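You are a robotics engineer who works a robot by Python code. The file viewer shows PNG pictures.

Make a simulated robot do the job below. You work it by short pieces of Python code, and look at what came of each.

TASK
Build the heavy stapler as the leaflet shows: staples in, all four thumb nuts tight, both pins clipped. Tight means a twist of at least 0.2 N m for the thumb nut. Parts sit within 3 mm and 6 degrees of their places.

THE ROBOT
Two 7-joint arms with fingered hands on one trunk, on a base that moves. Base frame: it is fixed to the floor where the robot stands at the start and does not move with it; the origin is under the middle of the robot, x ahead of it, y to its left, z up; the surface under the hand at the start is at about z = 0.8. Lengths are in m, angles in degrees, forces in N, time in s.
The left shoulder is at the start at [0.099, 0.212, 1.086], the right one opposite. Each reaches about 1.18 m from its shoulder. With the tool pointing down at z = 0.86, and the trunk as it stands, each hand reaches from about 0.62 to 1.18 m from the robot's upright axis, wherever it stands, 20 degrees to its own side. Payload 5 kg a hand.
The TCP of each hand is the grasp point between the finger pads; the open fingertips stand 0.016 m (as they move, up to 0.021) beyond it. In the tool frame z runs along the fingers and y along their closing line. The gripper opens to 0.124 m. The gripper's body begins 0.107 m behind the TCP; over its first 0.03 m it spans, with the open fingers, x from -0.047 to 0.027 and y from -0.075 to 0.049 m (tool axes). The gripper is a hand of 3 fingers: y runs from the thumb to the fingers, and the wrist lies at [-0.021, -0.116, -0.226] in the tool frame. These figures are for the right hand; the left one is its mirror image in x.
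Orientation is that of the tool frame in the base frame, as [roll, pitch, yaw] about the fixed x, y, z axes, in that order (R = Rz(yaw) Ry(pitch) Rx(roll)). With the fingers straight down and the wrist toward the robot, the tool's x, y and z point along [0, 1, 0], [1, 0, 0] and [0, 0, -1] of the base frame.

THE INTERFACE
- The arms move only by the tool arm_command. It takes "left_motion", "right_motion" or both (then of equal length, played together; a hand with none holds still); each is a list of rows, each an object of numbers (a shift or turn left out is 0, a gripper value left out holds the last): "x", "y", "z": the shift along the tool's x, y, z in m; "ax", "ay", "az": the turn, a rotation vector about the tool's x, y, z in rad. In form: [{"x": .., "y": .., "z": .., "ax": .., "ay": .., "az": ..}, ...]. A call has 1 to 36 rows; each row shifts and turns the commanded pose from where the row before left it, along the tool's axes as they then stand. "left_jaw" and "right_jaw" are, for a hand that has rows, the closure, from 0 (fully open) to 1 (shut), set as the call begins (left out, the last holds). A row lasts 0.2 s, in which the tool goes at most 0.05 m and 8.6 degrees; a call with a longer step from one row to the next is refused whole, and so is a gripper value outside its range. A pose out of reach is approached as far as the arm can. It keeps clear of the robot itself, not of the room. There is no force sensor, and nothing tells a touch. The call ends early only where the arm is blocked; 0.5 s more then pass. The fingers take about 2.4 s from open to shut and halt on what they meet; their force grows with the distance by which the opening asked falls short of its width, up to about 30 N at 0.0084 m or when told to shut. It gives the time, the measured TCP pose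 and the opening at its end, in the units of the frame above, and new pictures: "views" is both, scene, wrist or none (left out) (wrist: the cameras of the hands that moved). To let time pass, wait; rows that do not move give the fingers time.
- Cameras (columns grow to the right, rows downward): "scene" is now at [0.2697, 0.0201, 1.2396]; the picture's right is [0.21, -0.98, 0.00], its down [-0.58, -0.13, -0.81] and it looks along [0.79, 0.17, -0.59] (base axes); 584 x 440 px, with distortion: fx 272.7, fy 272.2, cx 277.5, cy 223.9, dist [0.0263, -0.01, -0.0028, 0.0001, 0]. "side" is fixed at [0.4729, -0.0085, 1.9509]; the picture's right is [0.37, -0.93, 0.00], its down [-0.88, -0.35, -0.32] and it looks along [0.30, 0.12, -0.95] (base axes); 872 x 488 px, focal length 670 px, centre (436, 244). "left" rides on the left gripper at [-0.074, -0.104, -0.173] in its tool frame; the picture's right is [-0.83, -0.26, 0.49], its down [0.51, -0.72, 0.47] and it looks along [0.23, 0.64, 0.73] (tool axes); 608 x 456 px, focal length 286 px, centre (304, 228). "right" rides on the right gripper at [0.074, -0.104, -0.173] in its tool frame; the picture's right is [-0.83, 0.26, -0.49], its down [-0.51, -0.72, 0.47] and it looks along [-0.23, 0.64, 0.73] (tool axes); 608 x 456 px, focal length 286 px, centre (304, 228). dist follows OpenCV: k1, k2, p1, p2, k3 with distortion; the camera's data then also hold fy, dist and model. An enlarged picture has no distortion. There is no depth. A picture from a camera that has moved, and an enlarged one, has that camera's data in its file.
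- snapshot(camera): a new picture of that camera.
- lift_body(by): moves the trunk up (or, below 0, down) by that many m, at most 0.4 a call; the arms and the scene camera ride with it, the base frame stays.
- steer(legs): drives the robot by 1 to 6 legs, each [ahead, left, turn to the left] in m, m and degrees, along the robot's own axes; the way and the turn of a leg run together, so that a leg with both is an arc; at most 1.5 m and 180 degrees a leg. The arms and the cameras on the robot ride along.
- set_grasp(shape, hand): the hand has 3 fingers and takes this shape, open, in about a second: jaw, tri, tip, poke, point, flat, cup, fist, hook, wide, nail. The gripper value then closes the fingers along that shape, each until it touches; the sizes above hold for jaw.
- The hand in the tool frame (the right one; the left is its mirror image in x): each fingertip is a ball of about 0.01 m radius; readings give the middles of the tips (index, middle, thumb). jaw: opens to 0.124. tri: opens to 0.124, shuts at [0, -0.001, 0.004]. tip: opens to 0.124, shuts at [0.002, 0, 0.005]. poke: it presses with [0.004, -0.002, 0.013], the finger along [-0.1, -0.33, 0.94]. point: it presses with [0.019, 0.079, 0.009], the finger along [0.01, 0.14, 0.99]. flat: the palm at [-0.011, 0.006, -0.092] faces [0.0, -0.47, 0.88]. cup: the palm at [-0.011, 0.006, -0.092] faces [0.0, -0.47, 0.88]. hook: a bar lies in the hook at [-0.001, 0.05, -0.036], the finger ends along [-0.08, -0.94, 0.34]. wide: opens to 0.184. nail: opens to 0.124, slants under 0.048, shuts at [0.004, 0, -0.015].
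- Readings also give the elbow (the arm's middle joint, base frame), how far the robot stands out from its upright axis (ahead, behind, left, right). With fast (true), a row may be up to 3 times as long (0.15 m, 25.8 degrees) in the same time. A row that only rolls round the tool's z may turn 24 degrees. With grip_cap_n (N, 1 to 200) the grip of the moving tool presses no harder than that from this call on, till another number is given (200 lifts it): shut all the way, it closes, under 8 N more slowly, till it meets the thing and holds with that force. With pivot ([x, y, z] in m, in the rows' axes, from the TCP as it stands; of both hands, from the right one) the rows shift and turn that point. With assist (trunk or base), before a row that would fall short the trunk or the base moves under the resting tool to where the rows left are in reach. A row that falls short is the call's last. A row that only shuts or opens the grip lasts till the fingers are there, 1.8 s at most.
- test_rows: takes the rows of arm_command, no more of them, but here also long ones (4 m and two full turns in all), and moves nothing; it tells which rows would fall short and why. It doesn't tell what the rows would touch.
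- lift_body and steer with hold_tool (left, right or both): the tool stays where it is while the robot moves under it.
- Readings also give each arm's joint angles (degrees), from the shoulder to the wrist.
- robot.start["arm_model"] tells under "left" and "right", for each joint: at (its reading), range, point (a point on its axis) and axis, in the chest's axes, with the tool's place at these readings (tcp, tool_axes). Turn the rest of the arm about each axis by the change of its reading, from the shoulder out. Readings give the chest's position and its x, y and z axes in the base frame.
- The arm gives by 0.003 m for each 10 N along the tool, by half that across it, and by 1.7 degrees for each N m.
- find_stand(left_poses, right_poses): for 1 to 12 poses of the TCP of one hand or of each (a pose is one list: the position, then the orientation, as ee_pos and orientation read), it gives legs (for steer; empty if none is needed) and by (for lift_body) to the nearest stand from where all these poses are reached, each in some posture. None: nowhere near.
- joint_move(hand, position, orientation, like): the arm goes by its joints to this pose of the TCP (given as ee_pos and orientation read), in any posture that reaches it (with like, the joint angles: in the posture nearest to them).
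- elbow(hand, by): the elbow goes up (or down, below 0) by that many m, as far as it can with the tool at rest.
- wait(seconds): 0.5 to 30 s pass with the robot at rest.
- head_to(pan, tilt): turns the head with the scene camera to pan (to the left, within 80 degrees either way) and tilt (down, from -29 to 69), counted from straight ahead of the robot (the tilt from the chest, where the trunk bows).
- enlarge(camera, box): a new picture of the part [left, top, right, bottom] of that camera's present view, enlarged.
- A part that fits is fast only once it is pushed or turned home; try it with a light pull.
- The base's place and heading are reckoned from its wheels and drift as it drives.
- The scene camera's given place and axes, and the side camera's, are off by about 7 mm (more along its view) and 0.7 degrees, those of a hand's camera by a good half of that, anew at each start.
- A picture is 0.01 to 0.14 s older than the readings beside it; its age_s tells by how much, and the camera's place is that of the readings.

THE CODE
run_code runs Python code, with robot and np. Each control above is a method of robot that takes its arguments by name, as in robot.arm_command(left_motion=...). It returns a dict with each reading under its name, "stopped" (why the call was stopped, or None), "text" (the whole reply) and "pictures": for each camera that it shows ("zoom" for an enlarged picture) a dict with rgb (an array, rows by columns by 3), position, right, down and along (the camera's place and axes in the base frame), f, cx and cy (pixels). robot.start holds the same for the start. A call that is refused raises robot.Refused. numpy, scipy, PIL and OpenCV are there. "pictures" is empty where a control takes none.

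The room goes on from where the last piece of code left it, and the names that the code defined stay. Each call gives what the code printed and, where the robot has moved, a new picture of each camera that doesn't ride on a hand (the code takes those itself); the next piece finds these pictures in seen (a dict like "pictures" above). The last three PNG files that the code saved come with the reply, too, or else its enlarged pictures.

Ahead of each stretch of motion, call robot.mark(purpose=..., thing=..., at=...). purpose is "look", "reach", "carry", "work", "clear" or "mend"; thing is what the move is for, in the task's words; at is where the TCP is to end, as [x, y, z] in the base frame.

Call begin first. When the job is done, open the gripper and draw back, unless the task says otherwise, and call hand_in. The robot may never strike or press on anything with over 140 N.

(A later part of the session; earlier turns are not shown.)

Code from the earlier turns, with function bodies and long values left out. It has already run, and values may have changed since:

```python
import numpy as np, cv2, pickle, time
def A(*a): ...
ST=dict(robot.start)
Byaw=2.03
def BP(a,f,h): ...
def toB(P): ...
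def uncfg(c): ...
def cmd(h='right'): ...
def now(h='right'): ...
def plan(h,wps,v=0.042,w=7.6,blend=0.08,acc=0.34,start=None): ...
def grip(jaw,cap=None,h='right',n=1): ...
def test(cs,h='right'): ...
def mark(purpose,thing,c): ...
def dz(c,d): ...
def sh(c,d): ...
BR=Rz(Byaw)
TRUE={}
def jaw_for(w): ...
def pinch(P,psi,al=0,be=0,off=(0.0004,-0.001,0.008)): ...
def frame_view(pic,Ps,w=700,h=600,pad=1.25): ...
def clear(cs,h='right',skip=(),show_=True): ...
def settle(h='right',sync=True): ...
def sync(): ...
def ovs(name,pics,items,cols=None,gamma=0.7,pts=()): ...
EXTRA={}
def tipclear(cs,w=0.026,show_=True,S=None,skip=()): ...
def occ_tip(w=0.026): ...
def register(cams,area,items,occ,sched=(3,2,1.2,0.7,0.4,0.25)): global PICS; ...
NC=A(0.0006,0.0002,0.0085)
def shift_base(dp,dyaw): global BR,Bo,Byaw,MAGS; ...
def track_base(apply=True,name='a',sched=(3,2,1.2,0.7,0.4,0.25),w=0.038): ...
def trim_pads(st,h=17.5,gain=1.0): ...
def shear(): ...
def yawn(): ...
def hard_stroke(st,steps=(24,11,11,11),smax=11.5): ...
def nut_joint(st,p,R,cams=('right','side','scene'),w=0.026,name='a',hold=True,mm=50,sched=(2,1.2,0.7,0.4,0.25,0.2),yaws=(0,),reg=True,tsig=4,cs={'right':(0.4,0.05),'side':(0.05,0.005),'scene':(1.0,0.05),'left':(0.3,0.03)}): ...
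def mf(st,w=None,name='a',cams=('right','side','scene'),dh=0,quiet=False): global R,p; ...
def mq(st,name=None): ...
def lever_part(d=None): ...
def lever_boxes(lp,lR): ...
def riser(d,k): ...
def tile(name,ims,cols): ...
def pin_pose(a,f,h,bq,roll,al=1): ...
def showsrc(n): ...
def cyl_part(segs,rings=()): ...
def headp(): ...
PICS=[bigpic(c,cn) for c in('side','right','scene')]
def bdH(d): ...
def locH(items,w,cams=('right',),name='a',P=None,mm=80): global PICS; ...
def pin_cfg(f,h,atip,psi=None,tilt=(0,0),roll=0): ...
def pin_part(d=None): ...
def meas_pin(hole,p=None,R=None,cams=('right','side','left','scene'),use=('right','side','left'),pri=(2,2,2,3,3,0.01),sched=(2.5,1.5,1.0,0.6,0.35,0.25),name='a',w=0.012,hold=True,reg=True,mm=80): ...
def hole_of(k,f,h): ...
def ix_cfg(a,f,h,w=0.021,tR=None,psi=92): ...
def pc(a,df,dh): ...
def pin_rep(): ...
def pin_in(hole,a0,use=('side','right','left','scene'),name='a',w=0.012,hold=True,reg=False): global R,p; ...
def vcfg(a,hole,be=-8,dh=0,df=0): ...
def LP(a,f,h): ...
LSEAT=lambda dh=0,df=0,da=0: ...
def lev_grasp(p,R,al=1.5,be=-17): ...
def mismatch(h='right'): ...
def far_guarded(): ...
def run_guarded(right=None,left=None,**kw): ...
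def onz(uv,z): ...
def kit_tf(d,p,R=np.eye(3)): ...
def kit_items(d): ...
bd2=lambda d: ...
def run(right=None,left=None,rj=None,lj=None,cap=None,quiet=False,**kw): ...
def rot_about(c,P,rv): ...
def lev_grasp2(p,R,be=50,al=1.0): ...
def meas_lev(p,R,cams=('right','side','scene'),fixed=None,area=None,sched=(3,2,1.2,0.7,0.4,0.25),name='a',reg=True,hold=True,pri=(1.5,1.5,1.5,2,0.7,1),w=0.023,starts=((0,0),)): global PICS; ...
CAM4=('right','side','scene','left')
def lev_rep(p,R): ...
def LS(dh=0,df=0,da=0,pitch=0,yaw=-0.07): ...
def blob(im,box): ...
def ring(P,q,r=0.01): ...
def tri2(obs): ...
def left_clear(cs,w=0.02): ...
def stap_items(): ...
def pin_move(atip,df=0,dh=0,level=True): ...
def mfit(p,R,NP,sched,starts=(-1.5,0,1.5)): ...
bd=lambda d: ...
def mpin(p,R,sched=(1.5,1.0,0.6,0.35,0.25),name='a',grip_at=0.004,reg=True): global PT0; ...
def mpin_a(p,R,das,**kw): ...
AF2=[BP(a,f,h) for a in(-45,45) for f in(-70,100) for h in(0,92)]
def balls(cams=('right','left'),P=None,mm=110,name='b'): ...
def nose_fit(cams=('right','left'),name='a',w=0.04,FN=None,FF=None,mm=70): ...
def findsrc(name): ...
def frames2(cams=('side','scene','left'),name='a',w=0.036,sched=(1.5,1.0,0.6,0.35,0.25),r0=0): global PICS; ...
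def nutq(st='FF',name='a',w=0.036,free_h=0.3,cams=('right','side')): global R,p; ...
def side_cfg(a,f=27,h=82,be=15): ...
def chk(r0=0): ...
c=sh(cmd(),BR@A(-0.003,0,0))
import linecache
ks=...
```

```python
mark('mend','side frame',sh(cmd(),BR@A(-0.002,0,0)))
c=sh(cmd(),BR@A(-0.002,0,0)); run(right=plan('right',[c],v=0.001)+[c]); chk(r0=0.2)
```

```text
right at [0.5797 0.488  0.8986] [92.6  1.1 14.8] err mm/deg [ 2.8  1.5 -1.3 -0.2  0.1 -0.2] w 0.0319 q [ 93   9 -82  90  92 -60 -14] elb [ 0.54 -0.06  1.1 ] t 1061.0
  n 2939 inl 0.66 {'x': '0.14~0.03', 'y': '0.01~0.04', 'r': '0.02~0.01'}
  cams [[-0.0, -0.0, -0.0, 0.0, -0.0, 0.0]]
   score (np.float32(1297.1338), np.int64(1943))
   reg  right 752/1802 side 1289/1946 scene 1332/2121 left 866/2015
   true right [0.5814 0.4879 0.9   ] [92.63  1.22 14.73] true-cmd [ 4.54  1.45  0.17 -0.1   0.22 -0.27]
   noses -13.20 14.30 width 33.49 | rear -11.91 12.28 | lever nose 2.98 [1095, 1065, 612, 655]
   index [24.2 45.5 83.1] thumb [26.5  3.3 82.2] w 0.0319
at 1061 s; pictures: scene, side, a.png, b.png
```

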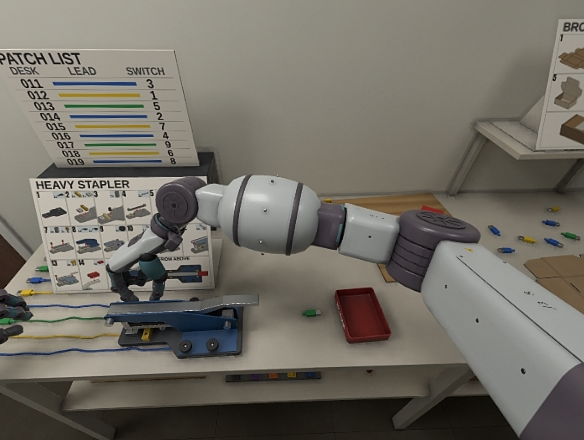

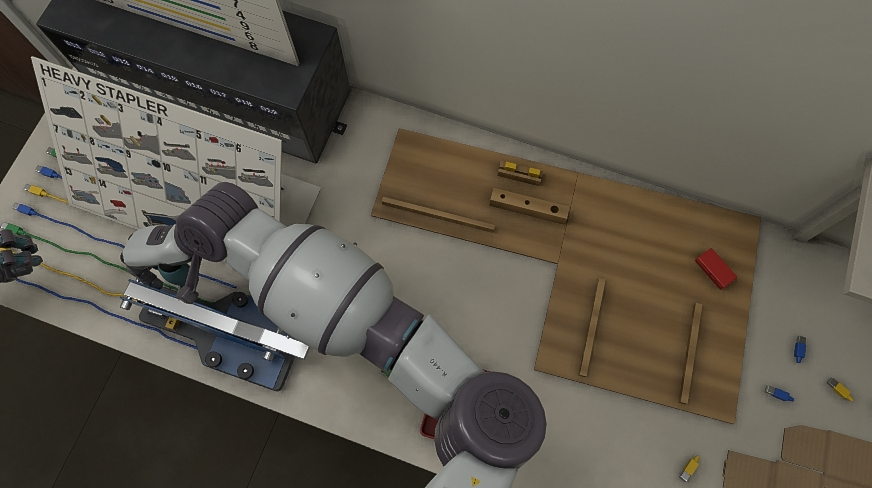

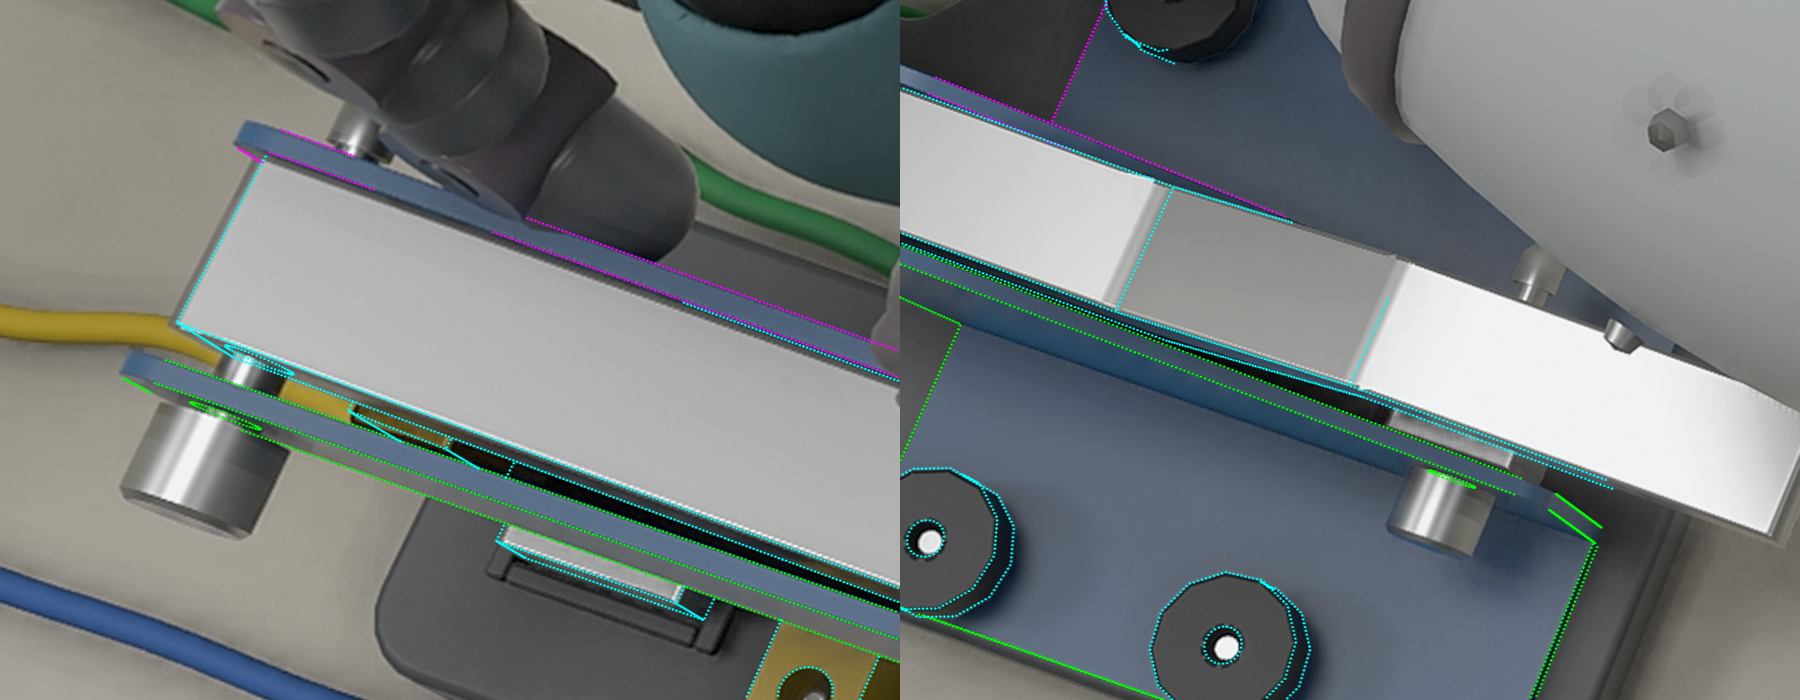

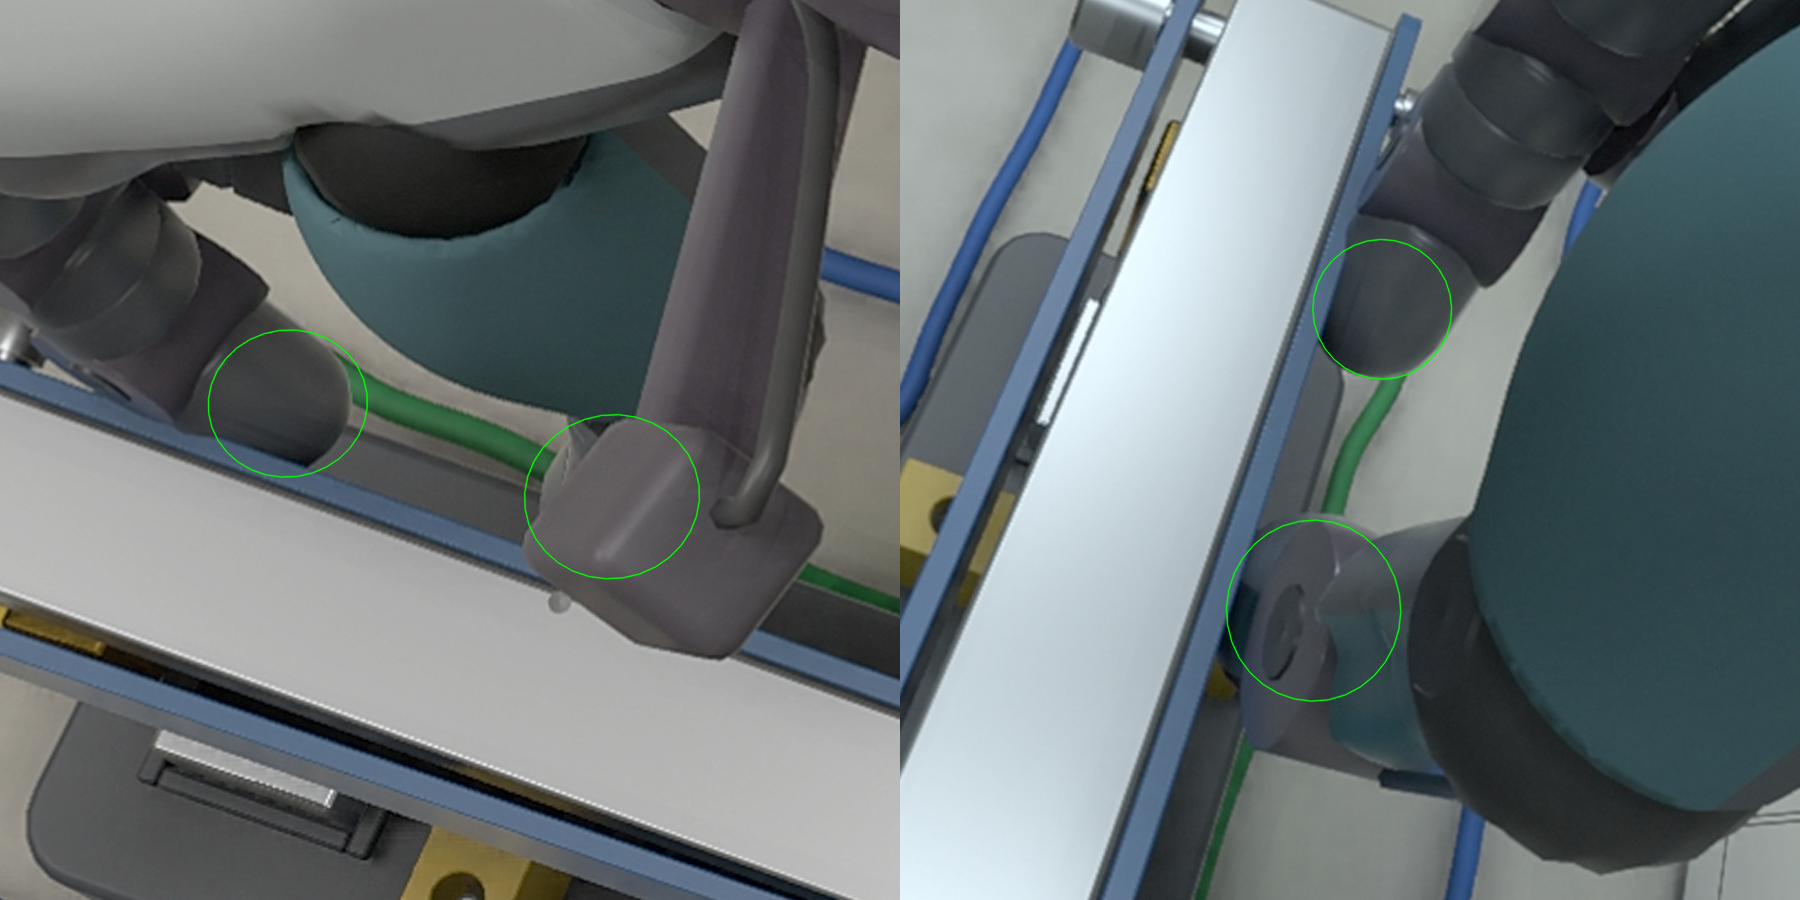

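```python
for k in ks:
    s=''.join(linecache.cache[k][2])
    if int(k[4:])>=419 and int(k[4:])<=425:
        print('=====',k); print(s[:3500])
for n in ['tipclear','clear','plan','pinch','occ_tip','register','stap_items','jaw_for']:
    print('-----',n); r_=findsrc(n)
    if r_: print(r_)
```

```text
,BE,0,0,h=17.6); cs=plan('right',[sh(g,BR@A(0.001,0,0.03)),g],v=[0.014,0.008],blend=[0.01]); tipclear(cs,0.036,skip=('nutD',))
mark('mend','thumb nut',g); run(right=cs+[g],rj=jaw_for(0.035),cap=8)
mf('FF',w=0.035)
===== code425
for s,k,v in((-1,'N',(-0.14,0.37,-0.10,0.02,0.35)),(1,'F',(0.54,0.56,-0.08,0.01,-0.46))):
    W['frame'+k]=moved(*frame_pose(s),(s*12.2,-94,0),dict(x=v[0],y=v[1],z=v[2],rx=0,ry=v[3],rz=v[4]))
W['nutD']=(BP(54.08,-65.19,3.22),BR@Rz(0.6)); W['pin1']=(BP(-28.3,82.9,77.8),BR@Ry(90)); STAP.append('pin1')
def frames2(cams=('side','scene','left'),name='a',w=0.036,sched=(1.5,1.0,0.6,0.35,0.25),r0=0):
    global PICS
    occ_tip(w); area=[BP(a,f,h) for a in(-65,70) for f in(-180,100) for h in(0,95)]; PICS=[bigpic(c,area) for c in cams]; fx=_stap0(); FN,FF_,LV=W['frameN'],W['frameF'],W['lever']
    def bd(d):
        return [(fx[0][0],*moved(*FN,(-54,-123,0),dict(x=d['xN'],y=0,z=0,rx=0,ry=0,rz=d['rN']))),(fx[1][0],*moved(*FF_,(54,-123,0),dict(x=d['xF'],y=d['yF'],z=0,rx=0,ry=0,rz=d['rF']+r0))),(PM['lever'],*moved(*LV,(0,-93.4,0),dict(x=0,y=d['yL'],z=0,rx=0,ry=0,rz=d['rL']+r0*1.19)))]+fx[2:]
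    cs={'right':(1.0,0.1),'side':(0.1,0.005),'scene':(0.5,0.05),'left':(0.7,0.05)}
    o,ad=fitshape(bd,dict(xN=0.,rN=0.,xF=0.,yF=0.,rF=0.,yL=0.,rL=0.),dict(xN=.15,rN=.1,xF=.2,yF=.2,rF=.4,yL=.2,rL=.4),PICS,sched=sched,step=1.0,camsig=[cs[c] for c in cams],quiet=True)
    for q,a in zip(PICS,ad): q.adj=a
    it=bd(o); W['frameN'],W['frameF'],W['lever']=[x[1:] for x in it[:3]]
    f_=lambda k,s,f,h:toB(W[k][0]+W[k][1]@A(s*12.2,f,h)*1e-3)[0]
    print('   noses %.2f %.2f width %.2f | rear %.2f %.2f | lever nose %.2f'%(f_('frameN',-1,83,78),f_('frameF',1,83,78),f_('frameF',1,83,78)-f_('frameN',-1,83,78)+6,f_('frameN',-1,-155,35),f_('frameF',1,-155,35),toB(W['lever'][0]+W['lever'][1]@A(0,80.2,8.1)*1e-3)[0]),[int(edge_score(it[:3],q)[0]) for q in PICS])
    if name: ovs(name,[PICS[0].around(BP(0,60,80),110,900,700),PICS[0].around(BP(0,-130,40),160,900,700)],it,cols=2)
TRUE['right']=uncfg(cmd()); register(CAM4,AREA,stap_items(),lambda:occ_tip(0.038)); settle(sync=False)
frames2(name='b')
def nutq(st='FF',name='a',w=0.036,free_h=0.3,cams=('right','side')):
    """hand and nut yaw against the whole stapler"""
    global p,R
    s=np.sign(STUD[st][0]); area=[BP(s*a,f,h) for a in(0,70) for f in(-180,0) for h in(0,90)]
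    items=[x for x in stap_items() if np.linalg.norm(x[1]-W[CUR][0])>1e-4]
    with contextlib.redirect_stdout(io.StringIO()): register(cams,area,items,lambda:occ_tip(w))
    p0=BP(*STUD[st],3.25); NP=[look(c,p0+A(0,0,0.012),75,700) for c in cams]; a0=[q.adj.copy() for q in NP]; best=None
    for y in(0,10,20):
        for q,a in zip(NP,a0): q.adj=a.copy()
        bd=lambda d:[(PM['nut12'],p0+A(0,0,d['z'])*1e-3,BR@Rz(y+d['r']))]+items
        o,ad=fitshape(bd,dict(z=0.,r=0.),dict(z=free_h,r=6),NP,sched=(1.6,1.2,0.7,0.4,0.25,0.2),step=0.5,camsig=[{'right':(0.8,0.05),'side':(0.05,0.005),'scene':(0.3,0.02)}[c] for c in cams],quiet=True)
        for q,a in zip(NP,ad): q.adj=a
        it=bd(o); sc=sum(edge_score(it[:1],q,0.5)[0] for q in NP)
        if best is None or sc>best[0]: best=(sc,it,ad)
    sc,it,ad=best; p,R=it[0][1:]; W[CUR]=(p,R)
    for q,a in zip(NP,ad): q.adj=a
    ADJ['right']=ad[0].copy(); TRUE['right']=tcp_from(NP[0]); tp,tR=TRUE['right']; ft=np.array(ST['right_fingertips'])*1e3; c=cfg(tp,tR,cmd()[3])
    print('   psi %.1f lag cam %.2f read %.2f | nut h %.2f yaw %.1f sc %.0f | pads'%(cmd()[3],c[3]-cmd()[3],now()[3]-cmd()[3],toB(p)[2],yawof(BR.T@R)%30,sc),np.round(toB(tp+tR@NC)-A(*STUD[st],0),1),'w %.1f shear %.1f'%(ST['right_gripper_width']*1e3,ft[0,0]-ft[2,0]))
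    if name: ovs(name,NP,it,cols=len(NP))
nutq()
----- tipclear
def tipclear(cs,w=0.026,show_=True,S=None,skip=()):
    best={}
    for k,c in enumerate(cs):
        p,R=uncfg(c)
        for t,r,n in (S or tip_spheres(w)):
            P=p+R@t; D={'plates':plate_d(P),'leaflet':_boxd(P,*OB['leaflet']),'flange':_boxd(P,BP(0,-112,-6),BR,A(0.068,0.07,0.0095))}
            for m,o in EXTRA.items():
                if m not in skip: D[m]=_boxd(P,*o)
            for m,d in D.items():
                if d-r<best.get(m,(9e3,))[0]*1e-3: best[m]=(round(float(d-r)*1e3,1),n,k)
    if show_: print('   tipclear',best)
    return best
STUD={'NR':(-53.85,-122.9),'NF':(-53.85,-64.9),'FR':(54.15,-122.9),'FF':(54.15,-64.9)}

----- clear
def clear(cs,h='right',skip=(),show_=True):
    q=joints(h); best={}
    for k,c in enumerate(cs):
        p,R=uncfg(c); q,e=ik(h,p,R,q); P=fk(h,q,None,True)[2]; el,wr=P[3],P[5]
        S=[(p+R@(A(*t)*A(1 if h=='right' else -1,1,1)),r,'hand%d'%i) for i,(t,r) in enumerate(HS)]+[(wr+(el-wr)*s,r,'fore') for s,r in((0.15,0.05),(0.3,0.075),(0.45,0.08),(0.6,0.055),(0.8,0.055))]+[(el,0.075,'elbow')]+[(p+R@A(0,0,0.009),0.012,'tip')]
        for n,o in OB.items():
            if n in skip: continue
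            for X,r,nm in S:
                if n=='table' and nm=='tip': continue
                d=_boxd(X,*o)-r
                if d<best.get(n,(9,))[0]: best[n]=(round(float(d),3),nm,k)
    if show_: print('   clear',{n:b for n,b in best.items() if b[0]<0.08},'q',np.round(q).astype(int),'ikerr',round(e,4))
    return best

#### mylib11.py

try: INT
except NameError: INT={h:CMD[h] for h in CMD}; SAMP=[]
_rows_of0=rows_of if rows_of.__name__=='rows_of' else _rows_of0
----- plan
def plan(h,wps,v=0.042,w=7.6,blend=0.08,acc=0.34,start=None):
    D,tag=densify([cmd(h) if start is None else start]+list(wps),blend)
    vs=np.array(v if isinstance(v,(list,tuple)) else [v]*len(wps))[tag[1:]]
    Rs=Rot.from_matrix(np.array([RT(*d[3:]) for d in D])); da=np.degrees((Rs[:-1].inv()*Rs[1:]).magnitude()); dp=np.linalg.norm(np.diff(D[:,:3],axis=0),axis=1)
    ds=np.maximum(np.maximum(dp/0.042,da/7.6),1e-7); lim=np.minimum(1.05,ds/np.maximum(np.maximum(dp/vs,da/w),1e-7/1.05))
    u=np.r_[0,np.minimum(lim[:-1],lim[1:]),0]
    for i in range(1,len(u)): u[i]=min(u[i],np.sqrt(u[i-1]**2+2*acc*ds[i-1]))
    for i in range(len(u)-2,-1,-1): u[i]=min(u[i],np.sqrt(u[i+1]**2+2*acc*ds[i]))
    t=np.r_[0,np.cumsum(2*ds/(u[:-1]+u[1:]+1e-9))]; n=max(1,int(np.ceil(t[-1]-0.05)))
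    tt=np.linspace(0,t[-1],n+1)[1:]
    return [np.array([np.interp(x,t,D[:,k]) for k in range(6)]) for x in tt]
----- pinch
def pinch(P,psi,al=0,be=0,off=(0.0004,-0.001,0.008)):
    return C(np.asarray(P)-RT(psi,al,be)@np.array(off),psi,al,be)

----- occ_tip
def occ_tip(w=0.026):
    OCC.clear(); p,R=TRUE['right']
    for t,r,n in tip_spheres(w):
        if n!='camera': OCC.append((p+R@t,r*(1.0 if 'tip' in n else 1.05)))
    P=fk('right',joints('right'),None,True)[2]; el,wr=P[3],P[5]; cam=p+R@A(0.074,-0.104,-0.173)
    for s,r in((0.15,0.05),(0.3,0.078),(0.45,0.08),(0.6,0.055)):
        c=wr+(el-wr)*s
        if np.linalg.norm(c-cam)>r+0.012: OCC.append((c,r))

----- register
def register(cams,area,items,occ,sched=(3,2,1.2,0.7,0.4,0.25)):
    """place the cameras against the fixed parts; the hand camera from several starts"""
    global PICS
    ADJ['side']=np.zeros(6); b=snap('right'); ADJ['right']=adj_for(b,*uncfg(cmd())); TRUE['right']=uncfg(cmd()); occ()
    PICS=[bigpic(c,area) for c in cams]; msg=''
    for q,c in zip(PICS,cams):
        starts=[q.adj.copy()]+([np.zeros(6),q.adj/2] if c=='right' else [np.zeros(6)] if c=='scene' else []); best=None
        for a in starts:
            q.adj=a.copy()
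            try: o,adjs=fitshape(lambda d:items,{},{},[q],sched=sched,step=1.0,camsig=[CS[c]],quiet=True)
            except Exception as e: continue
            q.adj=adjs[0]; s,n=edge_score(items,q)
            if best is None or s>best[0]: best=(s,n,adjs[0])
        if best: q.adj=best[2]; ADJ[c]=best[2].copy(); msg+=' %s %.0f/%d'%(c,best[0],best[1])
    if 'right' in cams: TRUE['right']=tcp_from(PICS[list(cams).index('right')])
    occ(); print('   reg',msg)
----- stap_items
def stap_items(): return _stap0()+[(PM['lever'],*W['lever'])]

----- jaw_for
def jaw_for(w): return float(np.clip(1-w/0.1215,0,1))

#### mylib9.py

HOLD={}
at 1061 s; pictures: none, as the robot has not moved
```

```python
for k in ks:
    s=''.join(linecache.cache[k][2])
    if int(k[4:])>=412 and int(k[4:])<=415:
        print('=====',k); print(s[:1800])
print(findsrc('tip_spheres')); print(findsrc('grip')); print(findsrc('hard_stroke'))
print({k:np.round(toB(v[0]),1) for k,v in EXTRA.items()})
```

```text
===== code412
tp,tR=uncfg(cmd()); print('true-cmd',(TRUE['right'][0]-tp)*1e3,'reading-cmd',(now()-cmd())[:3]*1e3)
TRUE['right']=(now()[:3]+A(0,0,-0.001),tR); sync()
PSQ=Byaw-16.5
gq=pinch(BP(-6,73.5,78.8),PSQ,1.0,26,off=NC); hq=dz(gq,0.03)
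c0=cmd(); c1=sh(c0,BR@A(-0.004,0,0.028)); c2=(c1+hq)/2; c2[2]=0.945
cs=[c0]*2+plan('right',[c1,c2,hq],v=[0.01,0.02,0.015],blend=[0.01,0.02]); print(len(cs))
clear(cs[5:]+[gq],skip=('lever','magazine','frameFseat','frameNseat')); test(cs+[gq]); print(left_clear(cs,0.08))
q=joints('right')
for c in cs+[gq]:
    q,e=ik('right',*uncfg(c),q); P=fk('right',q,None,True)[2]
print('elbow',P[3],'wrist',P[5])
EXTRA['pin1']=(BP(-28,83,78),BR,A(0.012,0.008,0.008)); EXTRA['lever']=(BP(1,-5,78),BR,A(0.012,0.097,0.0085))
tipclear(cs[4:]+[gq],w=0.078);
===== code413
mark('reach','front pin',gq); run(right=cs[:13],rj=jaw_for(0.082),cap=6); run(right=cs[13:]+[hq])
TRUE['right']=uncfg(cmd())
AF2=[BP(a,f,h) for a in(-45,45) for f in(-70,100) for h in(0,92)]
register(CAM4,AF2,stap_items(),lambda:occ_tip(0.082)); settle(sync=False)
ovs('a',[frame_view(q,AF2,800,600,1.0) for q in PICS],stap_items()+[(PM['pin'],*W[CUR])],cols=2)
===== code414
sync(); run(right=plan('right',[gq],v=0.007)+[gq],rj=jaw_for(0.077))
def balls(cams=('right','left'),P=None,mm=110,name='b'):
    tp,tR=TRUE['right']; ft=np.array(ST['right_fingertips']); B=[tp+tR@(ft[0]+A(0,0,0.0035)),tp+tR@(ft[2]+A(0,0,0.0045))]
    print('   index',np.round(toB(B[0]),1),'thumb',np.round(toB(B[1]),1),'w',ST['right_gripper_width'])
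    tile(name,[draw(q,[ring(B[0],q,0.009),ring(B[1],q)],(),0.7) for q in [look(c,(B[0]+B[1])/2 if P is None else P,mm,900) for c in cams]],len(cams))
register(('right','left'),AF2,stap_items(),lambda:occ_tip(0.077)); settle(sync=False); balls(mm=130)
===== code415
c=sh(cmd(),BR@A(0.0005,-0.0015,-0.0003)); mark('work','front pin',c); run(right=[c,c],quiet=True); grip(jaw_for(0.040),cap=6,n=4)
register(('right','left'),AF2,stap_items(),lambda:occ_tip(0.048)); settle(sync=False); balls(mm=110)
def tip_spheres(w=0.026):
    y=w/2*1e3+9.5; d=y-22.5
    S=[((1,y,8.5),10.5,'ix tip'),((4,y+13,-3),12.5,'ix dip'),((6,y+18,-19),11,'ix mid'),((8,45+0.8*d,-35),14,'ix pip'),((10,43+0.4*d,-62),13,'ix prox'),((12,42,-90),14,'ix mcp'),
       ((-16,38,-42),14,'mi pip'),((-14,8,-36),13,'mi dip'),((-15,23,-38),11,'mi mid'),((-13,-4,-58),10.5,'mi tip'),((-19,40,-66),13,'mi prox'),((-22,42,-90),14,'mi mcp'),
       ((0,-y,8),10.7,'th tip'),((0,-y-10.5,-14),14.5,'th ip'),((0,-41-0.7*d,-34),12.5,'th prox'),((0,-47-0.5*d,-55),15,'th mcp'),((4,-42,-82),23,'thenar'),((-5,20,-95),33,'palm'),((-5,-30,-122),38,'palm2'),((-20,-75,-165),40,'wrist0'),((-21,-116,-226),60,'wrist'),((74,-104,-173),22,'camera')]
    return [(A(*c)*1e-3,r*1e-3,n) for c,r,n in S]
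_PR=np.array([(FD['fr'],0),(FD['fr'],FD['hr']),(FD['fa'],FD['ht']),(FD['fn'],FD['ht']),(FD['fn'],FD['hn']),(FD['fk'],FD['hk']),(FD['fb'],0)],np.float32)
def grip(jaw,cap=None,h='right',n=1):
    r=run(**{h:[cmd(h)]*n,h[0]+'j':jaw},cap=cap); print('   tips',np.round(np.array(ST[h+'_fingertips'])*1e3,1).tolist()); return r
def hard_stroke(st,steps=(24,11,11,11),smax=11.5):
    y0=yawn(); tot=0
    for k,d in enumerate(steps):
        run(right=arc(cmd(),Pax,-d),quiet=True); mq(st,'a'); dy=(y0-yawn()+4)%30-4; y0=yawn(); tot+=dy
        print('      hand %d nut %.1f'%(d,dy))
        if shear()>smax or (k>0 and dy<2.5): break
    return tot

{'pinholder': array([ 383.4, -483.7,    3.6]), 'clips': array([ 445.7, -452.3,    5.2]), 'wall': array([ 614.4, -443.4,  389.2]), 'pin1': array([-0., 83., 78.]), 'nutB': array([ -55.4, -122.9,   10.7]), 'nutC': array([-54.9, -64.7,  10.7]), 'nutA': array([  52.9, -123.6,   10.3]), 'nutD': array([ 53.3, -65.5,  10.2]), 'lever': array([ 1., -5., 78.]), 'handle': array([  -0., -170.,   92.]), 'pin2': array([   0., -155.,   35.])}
at 1061 s; pictures: none, as the robot has not moved
```

```python
PSQ=Byaw-16.5
gq=pinch(BP(-5.5,72.0,78.5),PSQ,1.0,26,off=NC); hq=dz(gq,0.03)
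c0=cmd(); c1=sh(c0,BR@A(0.009,0,0.004)); c1b=sh(c0,BR@A(0.008,0,0.034)); c1b[3]=85; c2=(c1b+hq)/2; c2[2]=0.945
cs=plan('right',[c1,c1b,c2,hq],v=[0.006,0.015,0.02,0.015],blend=[0.003,0.012,0.02]); print(len(cs))
clear(cs[5:]+[gq],skip=('lever','magazine','frameFseat','frameNseat')); test(cs+[gq]); print(left_clear(cs,0.08))
for k,c in enumerate(cs): 
    b=tipclear([c],w=0.034 if k<5 else 0.082,show_=False); print(k,np.round(toB(c[:3]),0),round(c[3]),{n:v[:2] for n,v in b.items() if v[0]<12})
```

```text
19
   clear {} q [  80    0  -87  112   12 -101  119] ikerr 0.0
20 rows: every row is in reach
right fingertips at the last pose, as now bent (base frame): [[0.562, 0.53, 0.898], [0.526, 0.497, 0.949], [0.52, 0.537, 0.898]]
(0.145, 'ix mid', 0)
0 [28. 22. 91.] 93 {'plates': (-2.1, 'ix dip'), 'pin1': (4.4, 'ix dip'), 'lever': (0.9, 'ix tip')}
1 [32. 22. 95.] 92 {'plates': (3.1, 'ix tip'), 'pin1': (6.6, 'ix dip'), 'lever': (5.7, 'ix tip')}
2 [ 32.  22. 106.] 89 {'plates': (4.0, 'th tip'), 'lever': (8.1, 'th tip')}
3 [ 31.  22. 120.] 85 {}
4 [ 29.  24. 124.] 79 {}
5 [ 26.  28. 126.] 72 {}
6 [ 23.  31. 128.] 65 {}
7 [ 20.  35. 129.] 57 {}
8 [ 18.  38. 131.] 50 {}
9 [ 15.  42. 133.] 42 {}
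10 [ 12.  45. 133.] 35 {}
11 [  9.  49. 131.] 27 {}
12 [  6.  52. 128.] 20 {}
13 [  3.  56. 126.] 12 {}
14 [  0.  59. 123.] 5 {}
15 [ -3.  63. 120.] -3 {}
16 [ -5.  66. 118.] -9 {}
17 [ -7.  67. 116.] -13 {}
18 [ -7.  68. 116.] -14 {}
at 1061 s; pictures: scene, side
```

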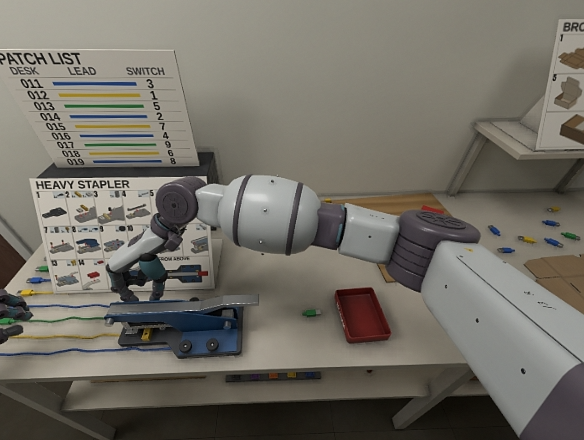

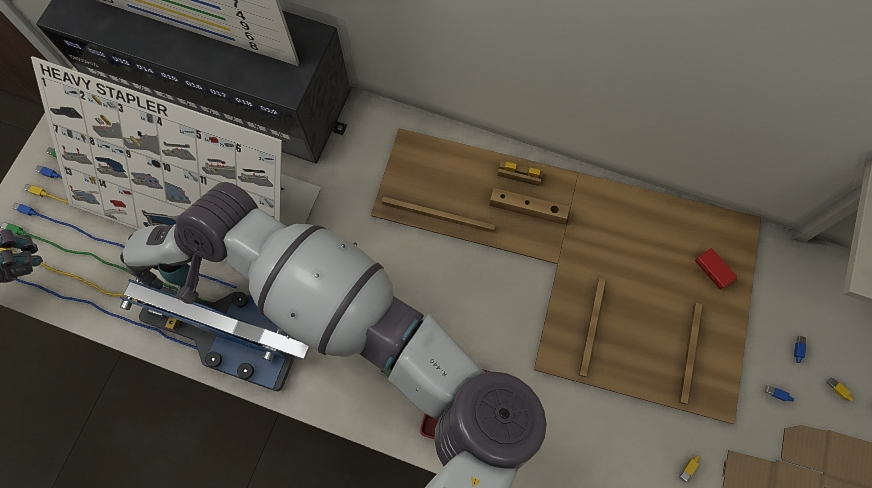

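```python
mark('mend','side frame',gq); run(right=cs[:4],quiet=True); run(right=cs[4:]+[hq],rj=jaw_for(0.080),cap=6)
TRUE['right']=uncfg(cmd())
register(CAM4,AF2,stap_items(),lambda:occ_tip(0.080)); settle(sync=False)
ovs('a',[frame_view(q,AF2,800,600,1.0) for q in PICS],stap_items(),cols=2)
```

```text
right at [0.544  0.5309 0.9273] [-13.8   1.2  26.2] err mm/deg [-0.4 -0.4  0.6 -0.   0.2  0.2] w 0.0837 q [  80   -1  -84  113   13 -103  116] elb [0.49 0.03 1.  ] t 1065.8
   reg  right 225/597 side 764/1820 left 629/1951
   true right [0.5424 0.5314 0.9269] [-13.69   0.79  25.97] true-cmd [-2.01  0.09  0.2   0.09 -0.21 -0.03]
at 1066 s; pictures: scene, side, a.png
```

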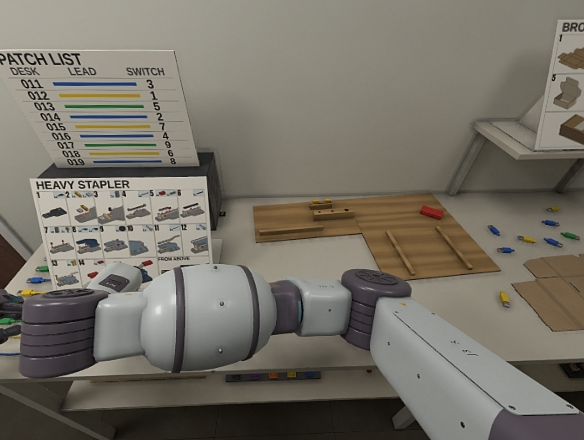

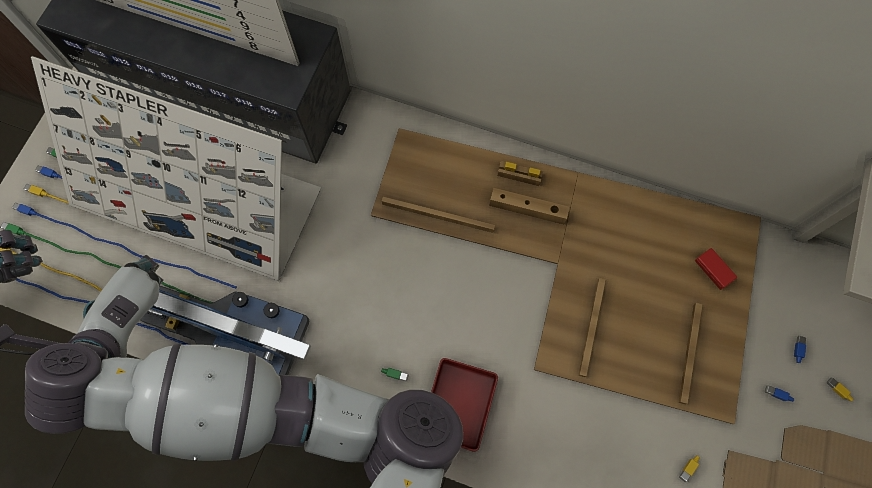

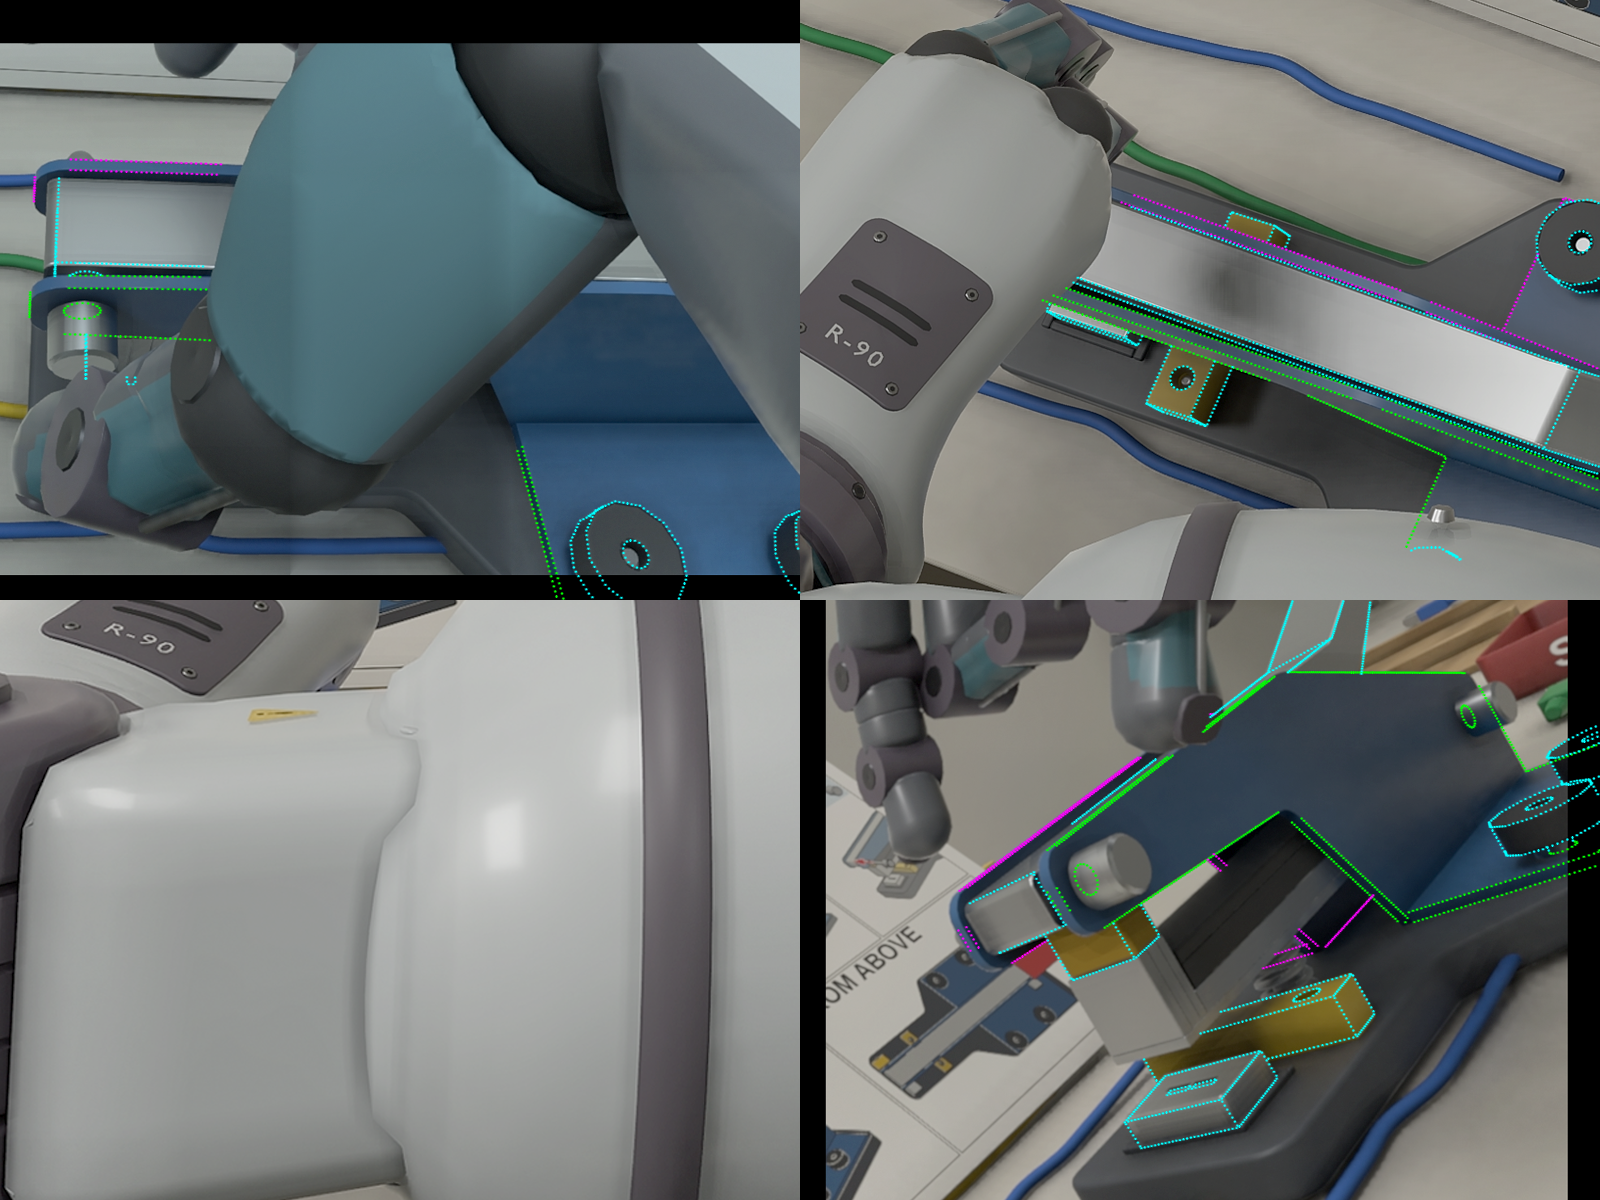

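```python
sync(); run(right=plan('right',[gq],v=0.008)+[gq],rj=jaw_for(0.075))
register(('right','left'),AF2,stap_items(),lambda:occ_tip(0.075)); settle(sync=False); balls(mm=130)
it=nose_fit(cams=('right','left'),w=0.075,name='a')
```

```text
right at [0.5461 0.5308 0.8953] [-13.7   1.2  26. ] err mm/deg [ 1.7 -0.5 -1.4  0.1  0.2 -0. ] w 0.0792 q [  79    0  -86  112   11 -101  117] elb [0.49 0.02 0.99] t 1067.2
   reg  right 219/489 left 617/1796
   true right [0.544  0.531  0.8963] [-13.5    0.78  26.23] true-cmd [-0.42 -0.32 -0.34  0.27 -0.22  0.23]
   index [40.6 58.4 77.8] thumb [-54.1  84.6  76.8] w 0.0792
  n 2270 inl 0.76 {'n': '0.77~0.11', 'f': '0.88~0.12', 'l': '0.29~0.10'}
  cams [[0.13, -0.62, 0.31, -0.01, 0.02, 0.06], [0.16, 0.07, 0.81, 0.0, -0.01, -0.0]]
   inner faces -12.43 15.18 outer width 33.61 lever [ 3.27 82.01 78.28]
at 1067 s; pictures: scene, side, b.png, a.png
```

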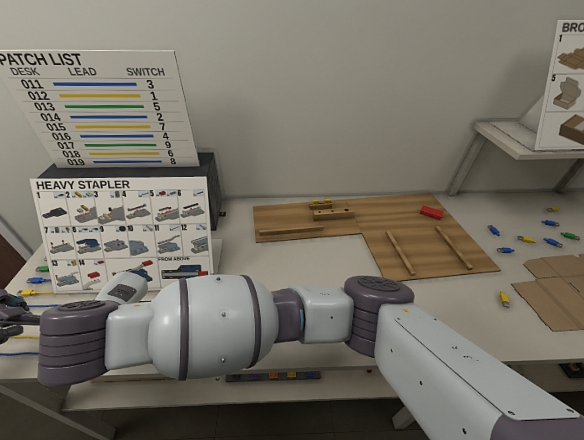

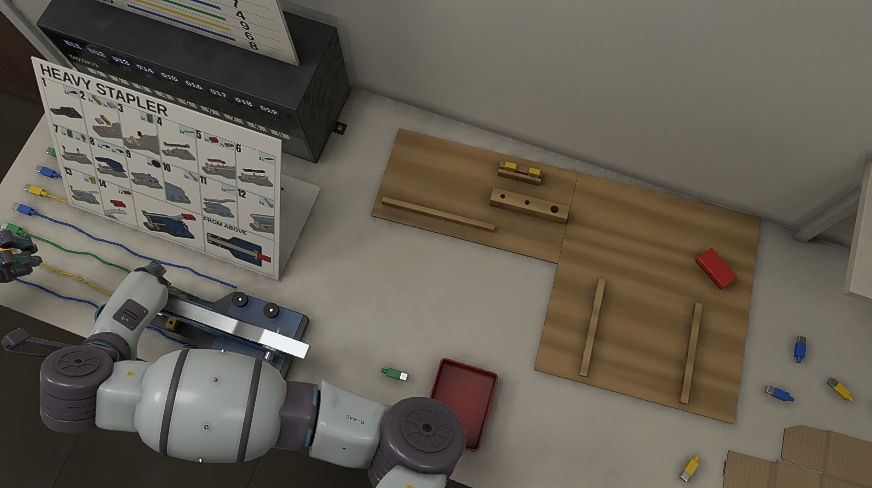

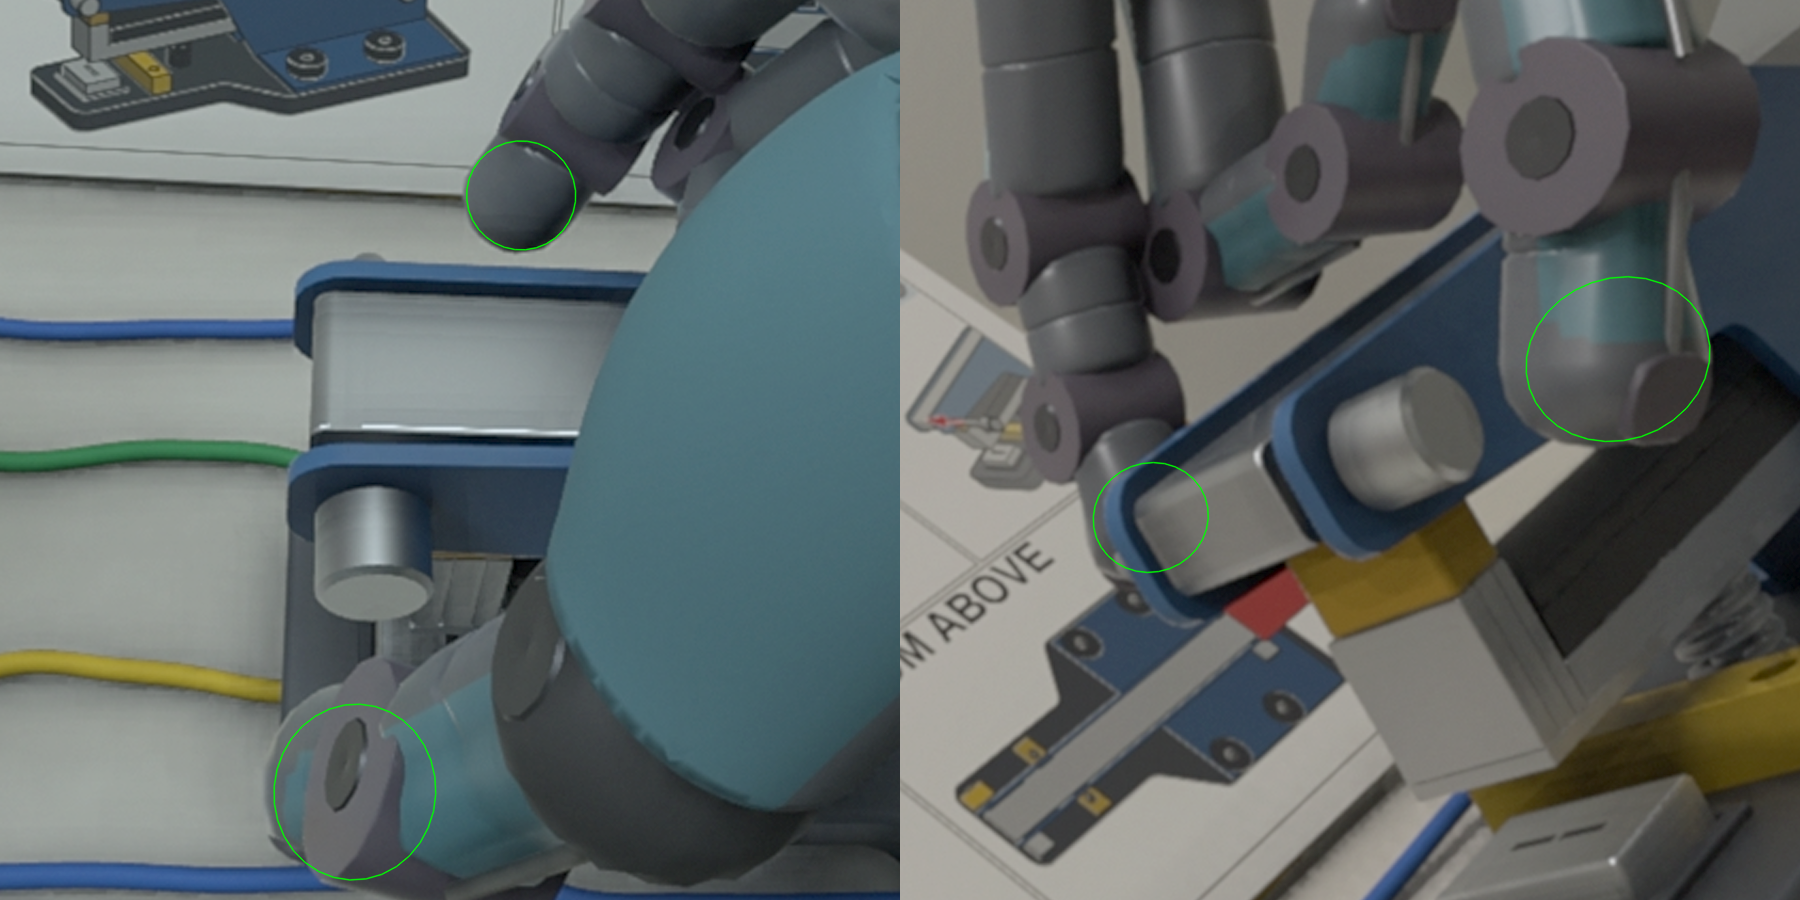

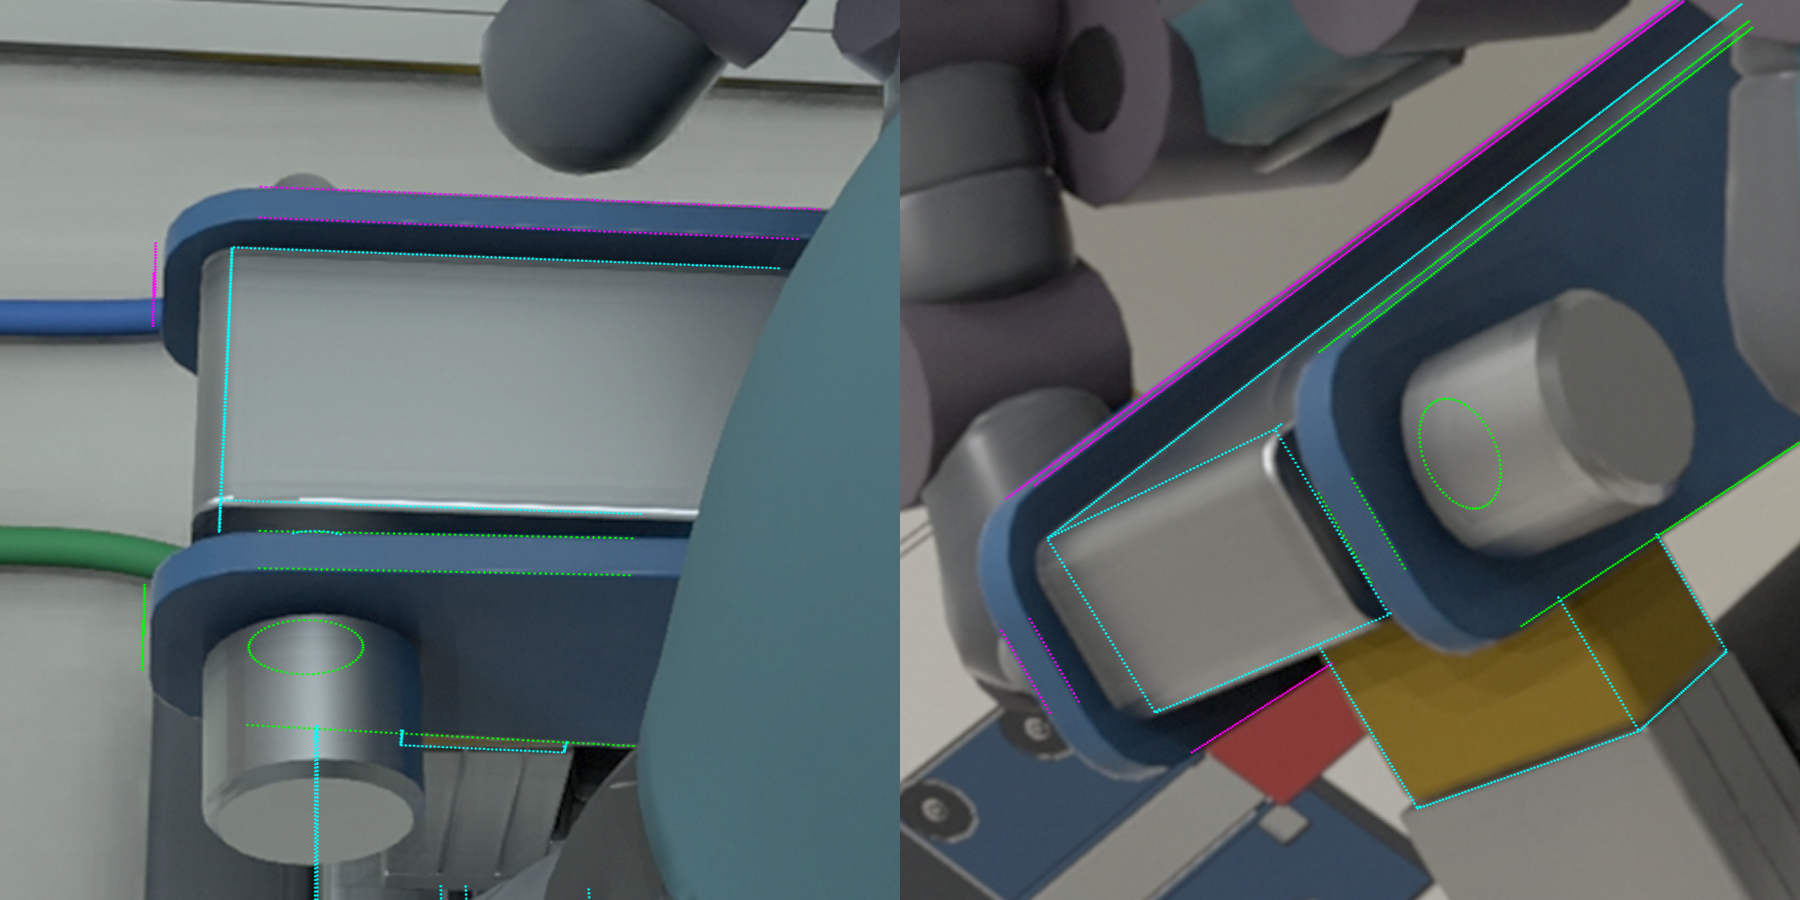

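```python
c=sh(cmd(),BR@A(0.001,0.0005,0.0008)); mark('mend','side frame',c); run(right=[c]*4,rj=jaw_for(0.040),cap=6,quiet=True); print(ST['right_gripper_width'])
grip(1.0,cap=200,n=4)
register(('right','left'),AF2,stap_items(),lambda:occ_tip(0.04)); settle(sync=False); balls(mm=110)
it=nose_fit(cams=('right','left'),w=0.04,name='a')
```

```text
0.0449
right at [0.5464 0.5308 0.896 ] [-13.    1.1  26.2] err mm/deg [ 1.  -1.  -1.5  0.7  0.1  0.2] w 0.0394 q [  79    0  -86  112   12 -100  117] elb [0.49 0.02 0.99] t 1074.2
   tips [[0.7, 29.3, 5.2], [-12.5, -3.5, -71.1], [-0.1, -32.1, 2.5]]
   reg  right 175/429 left 569/1818
   true right [0.5454 0.5312 0.8965] [-13.06   0.97  26.02] true-cmd [ 0.01 -0.63 -0.99  0.71 -0.03  0.02]
   index [23.5 64.2 78.7] thumb [-36.   79.4  78.8] w 0.0394
  n 1873 inl 0.76 {'n': '0.72~0.13', 'f': '0.61~0.15', 'l': '0.18~0.12'}
  cams [[0.08, -0.35, 0.82, 0.0, 0.02, 0.02], [0.09, 0.06, 0.46, -0.0, -0.0, 0.0]]
   inner faces -12.47 14.91 outer width 33.38 lever [ 3.16 82.02 78.28]
at 1087 s; pictures: scene, side, b.png, a.png
```

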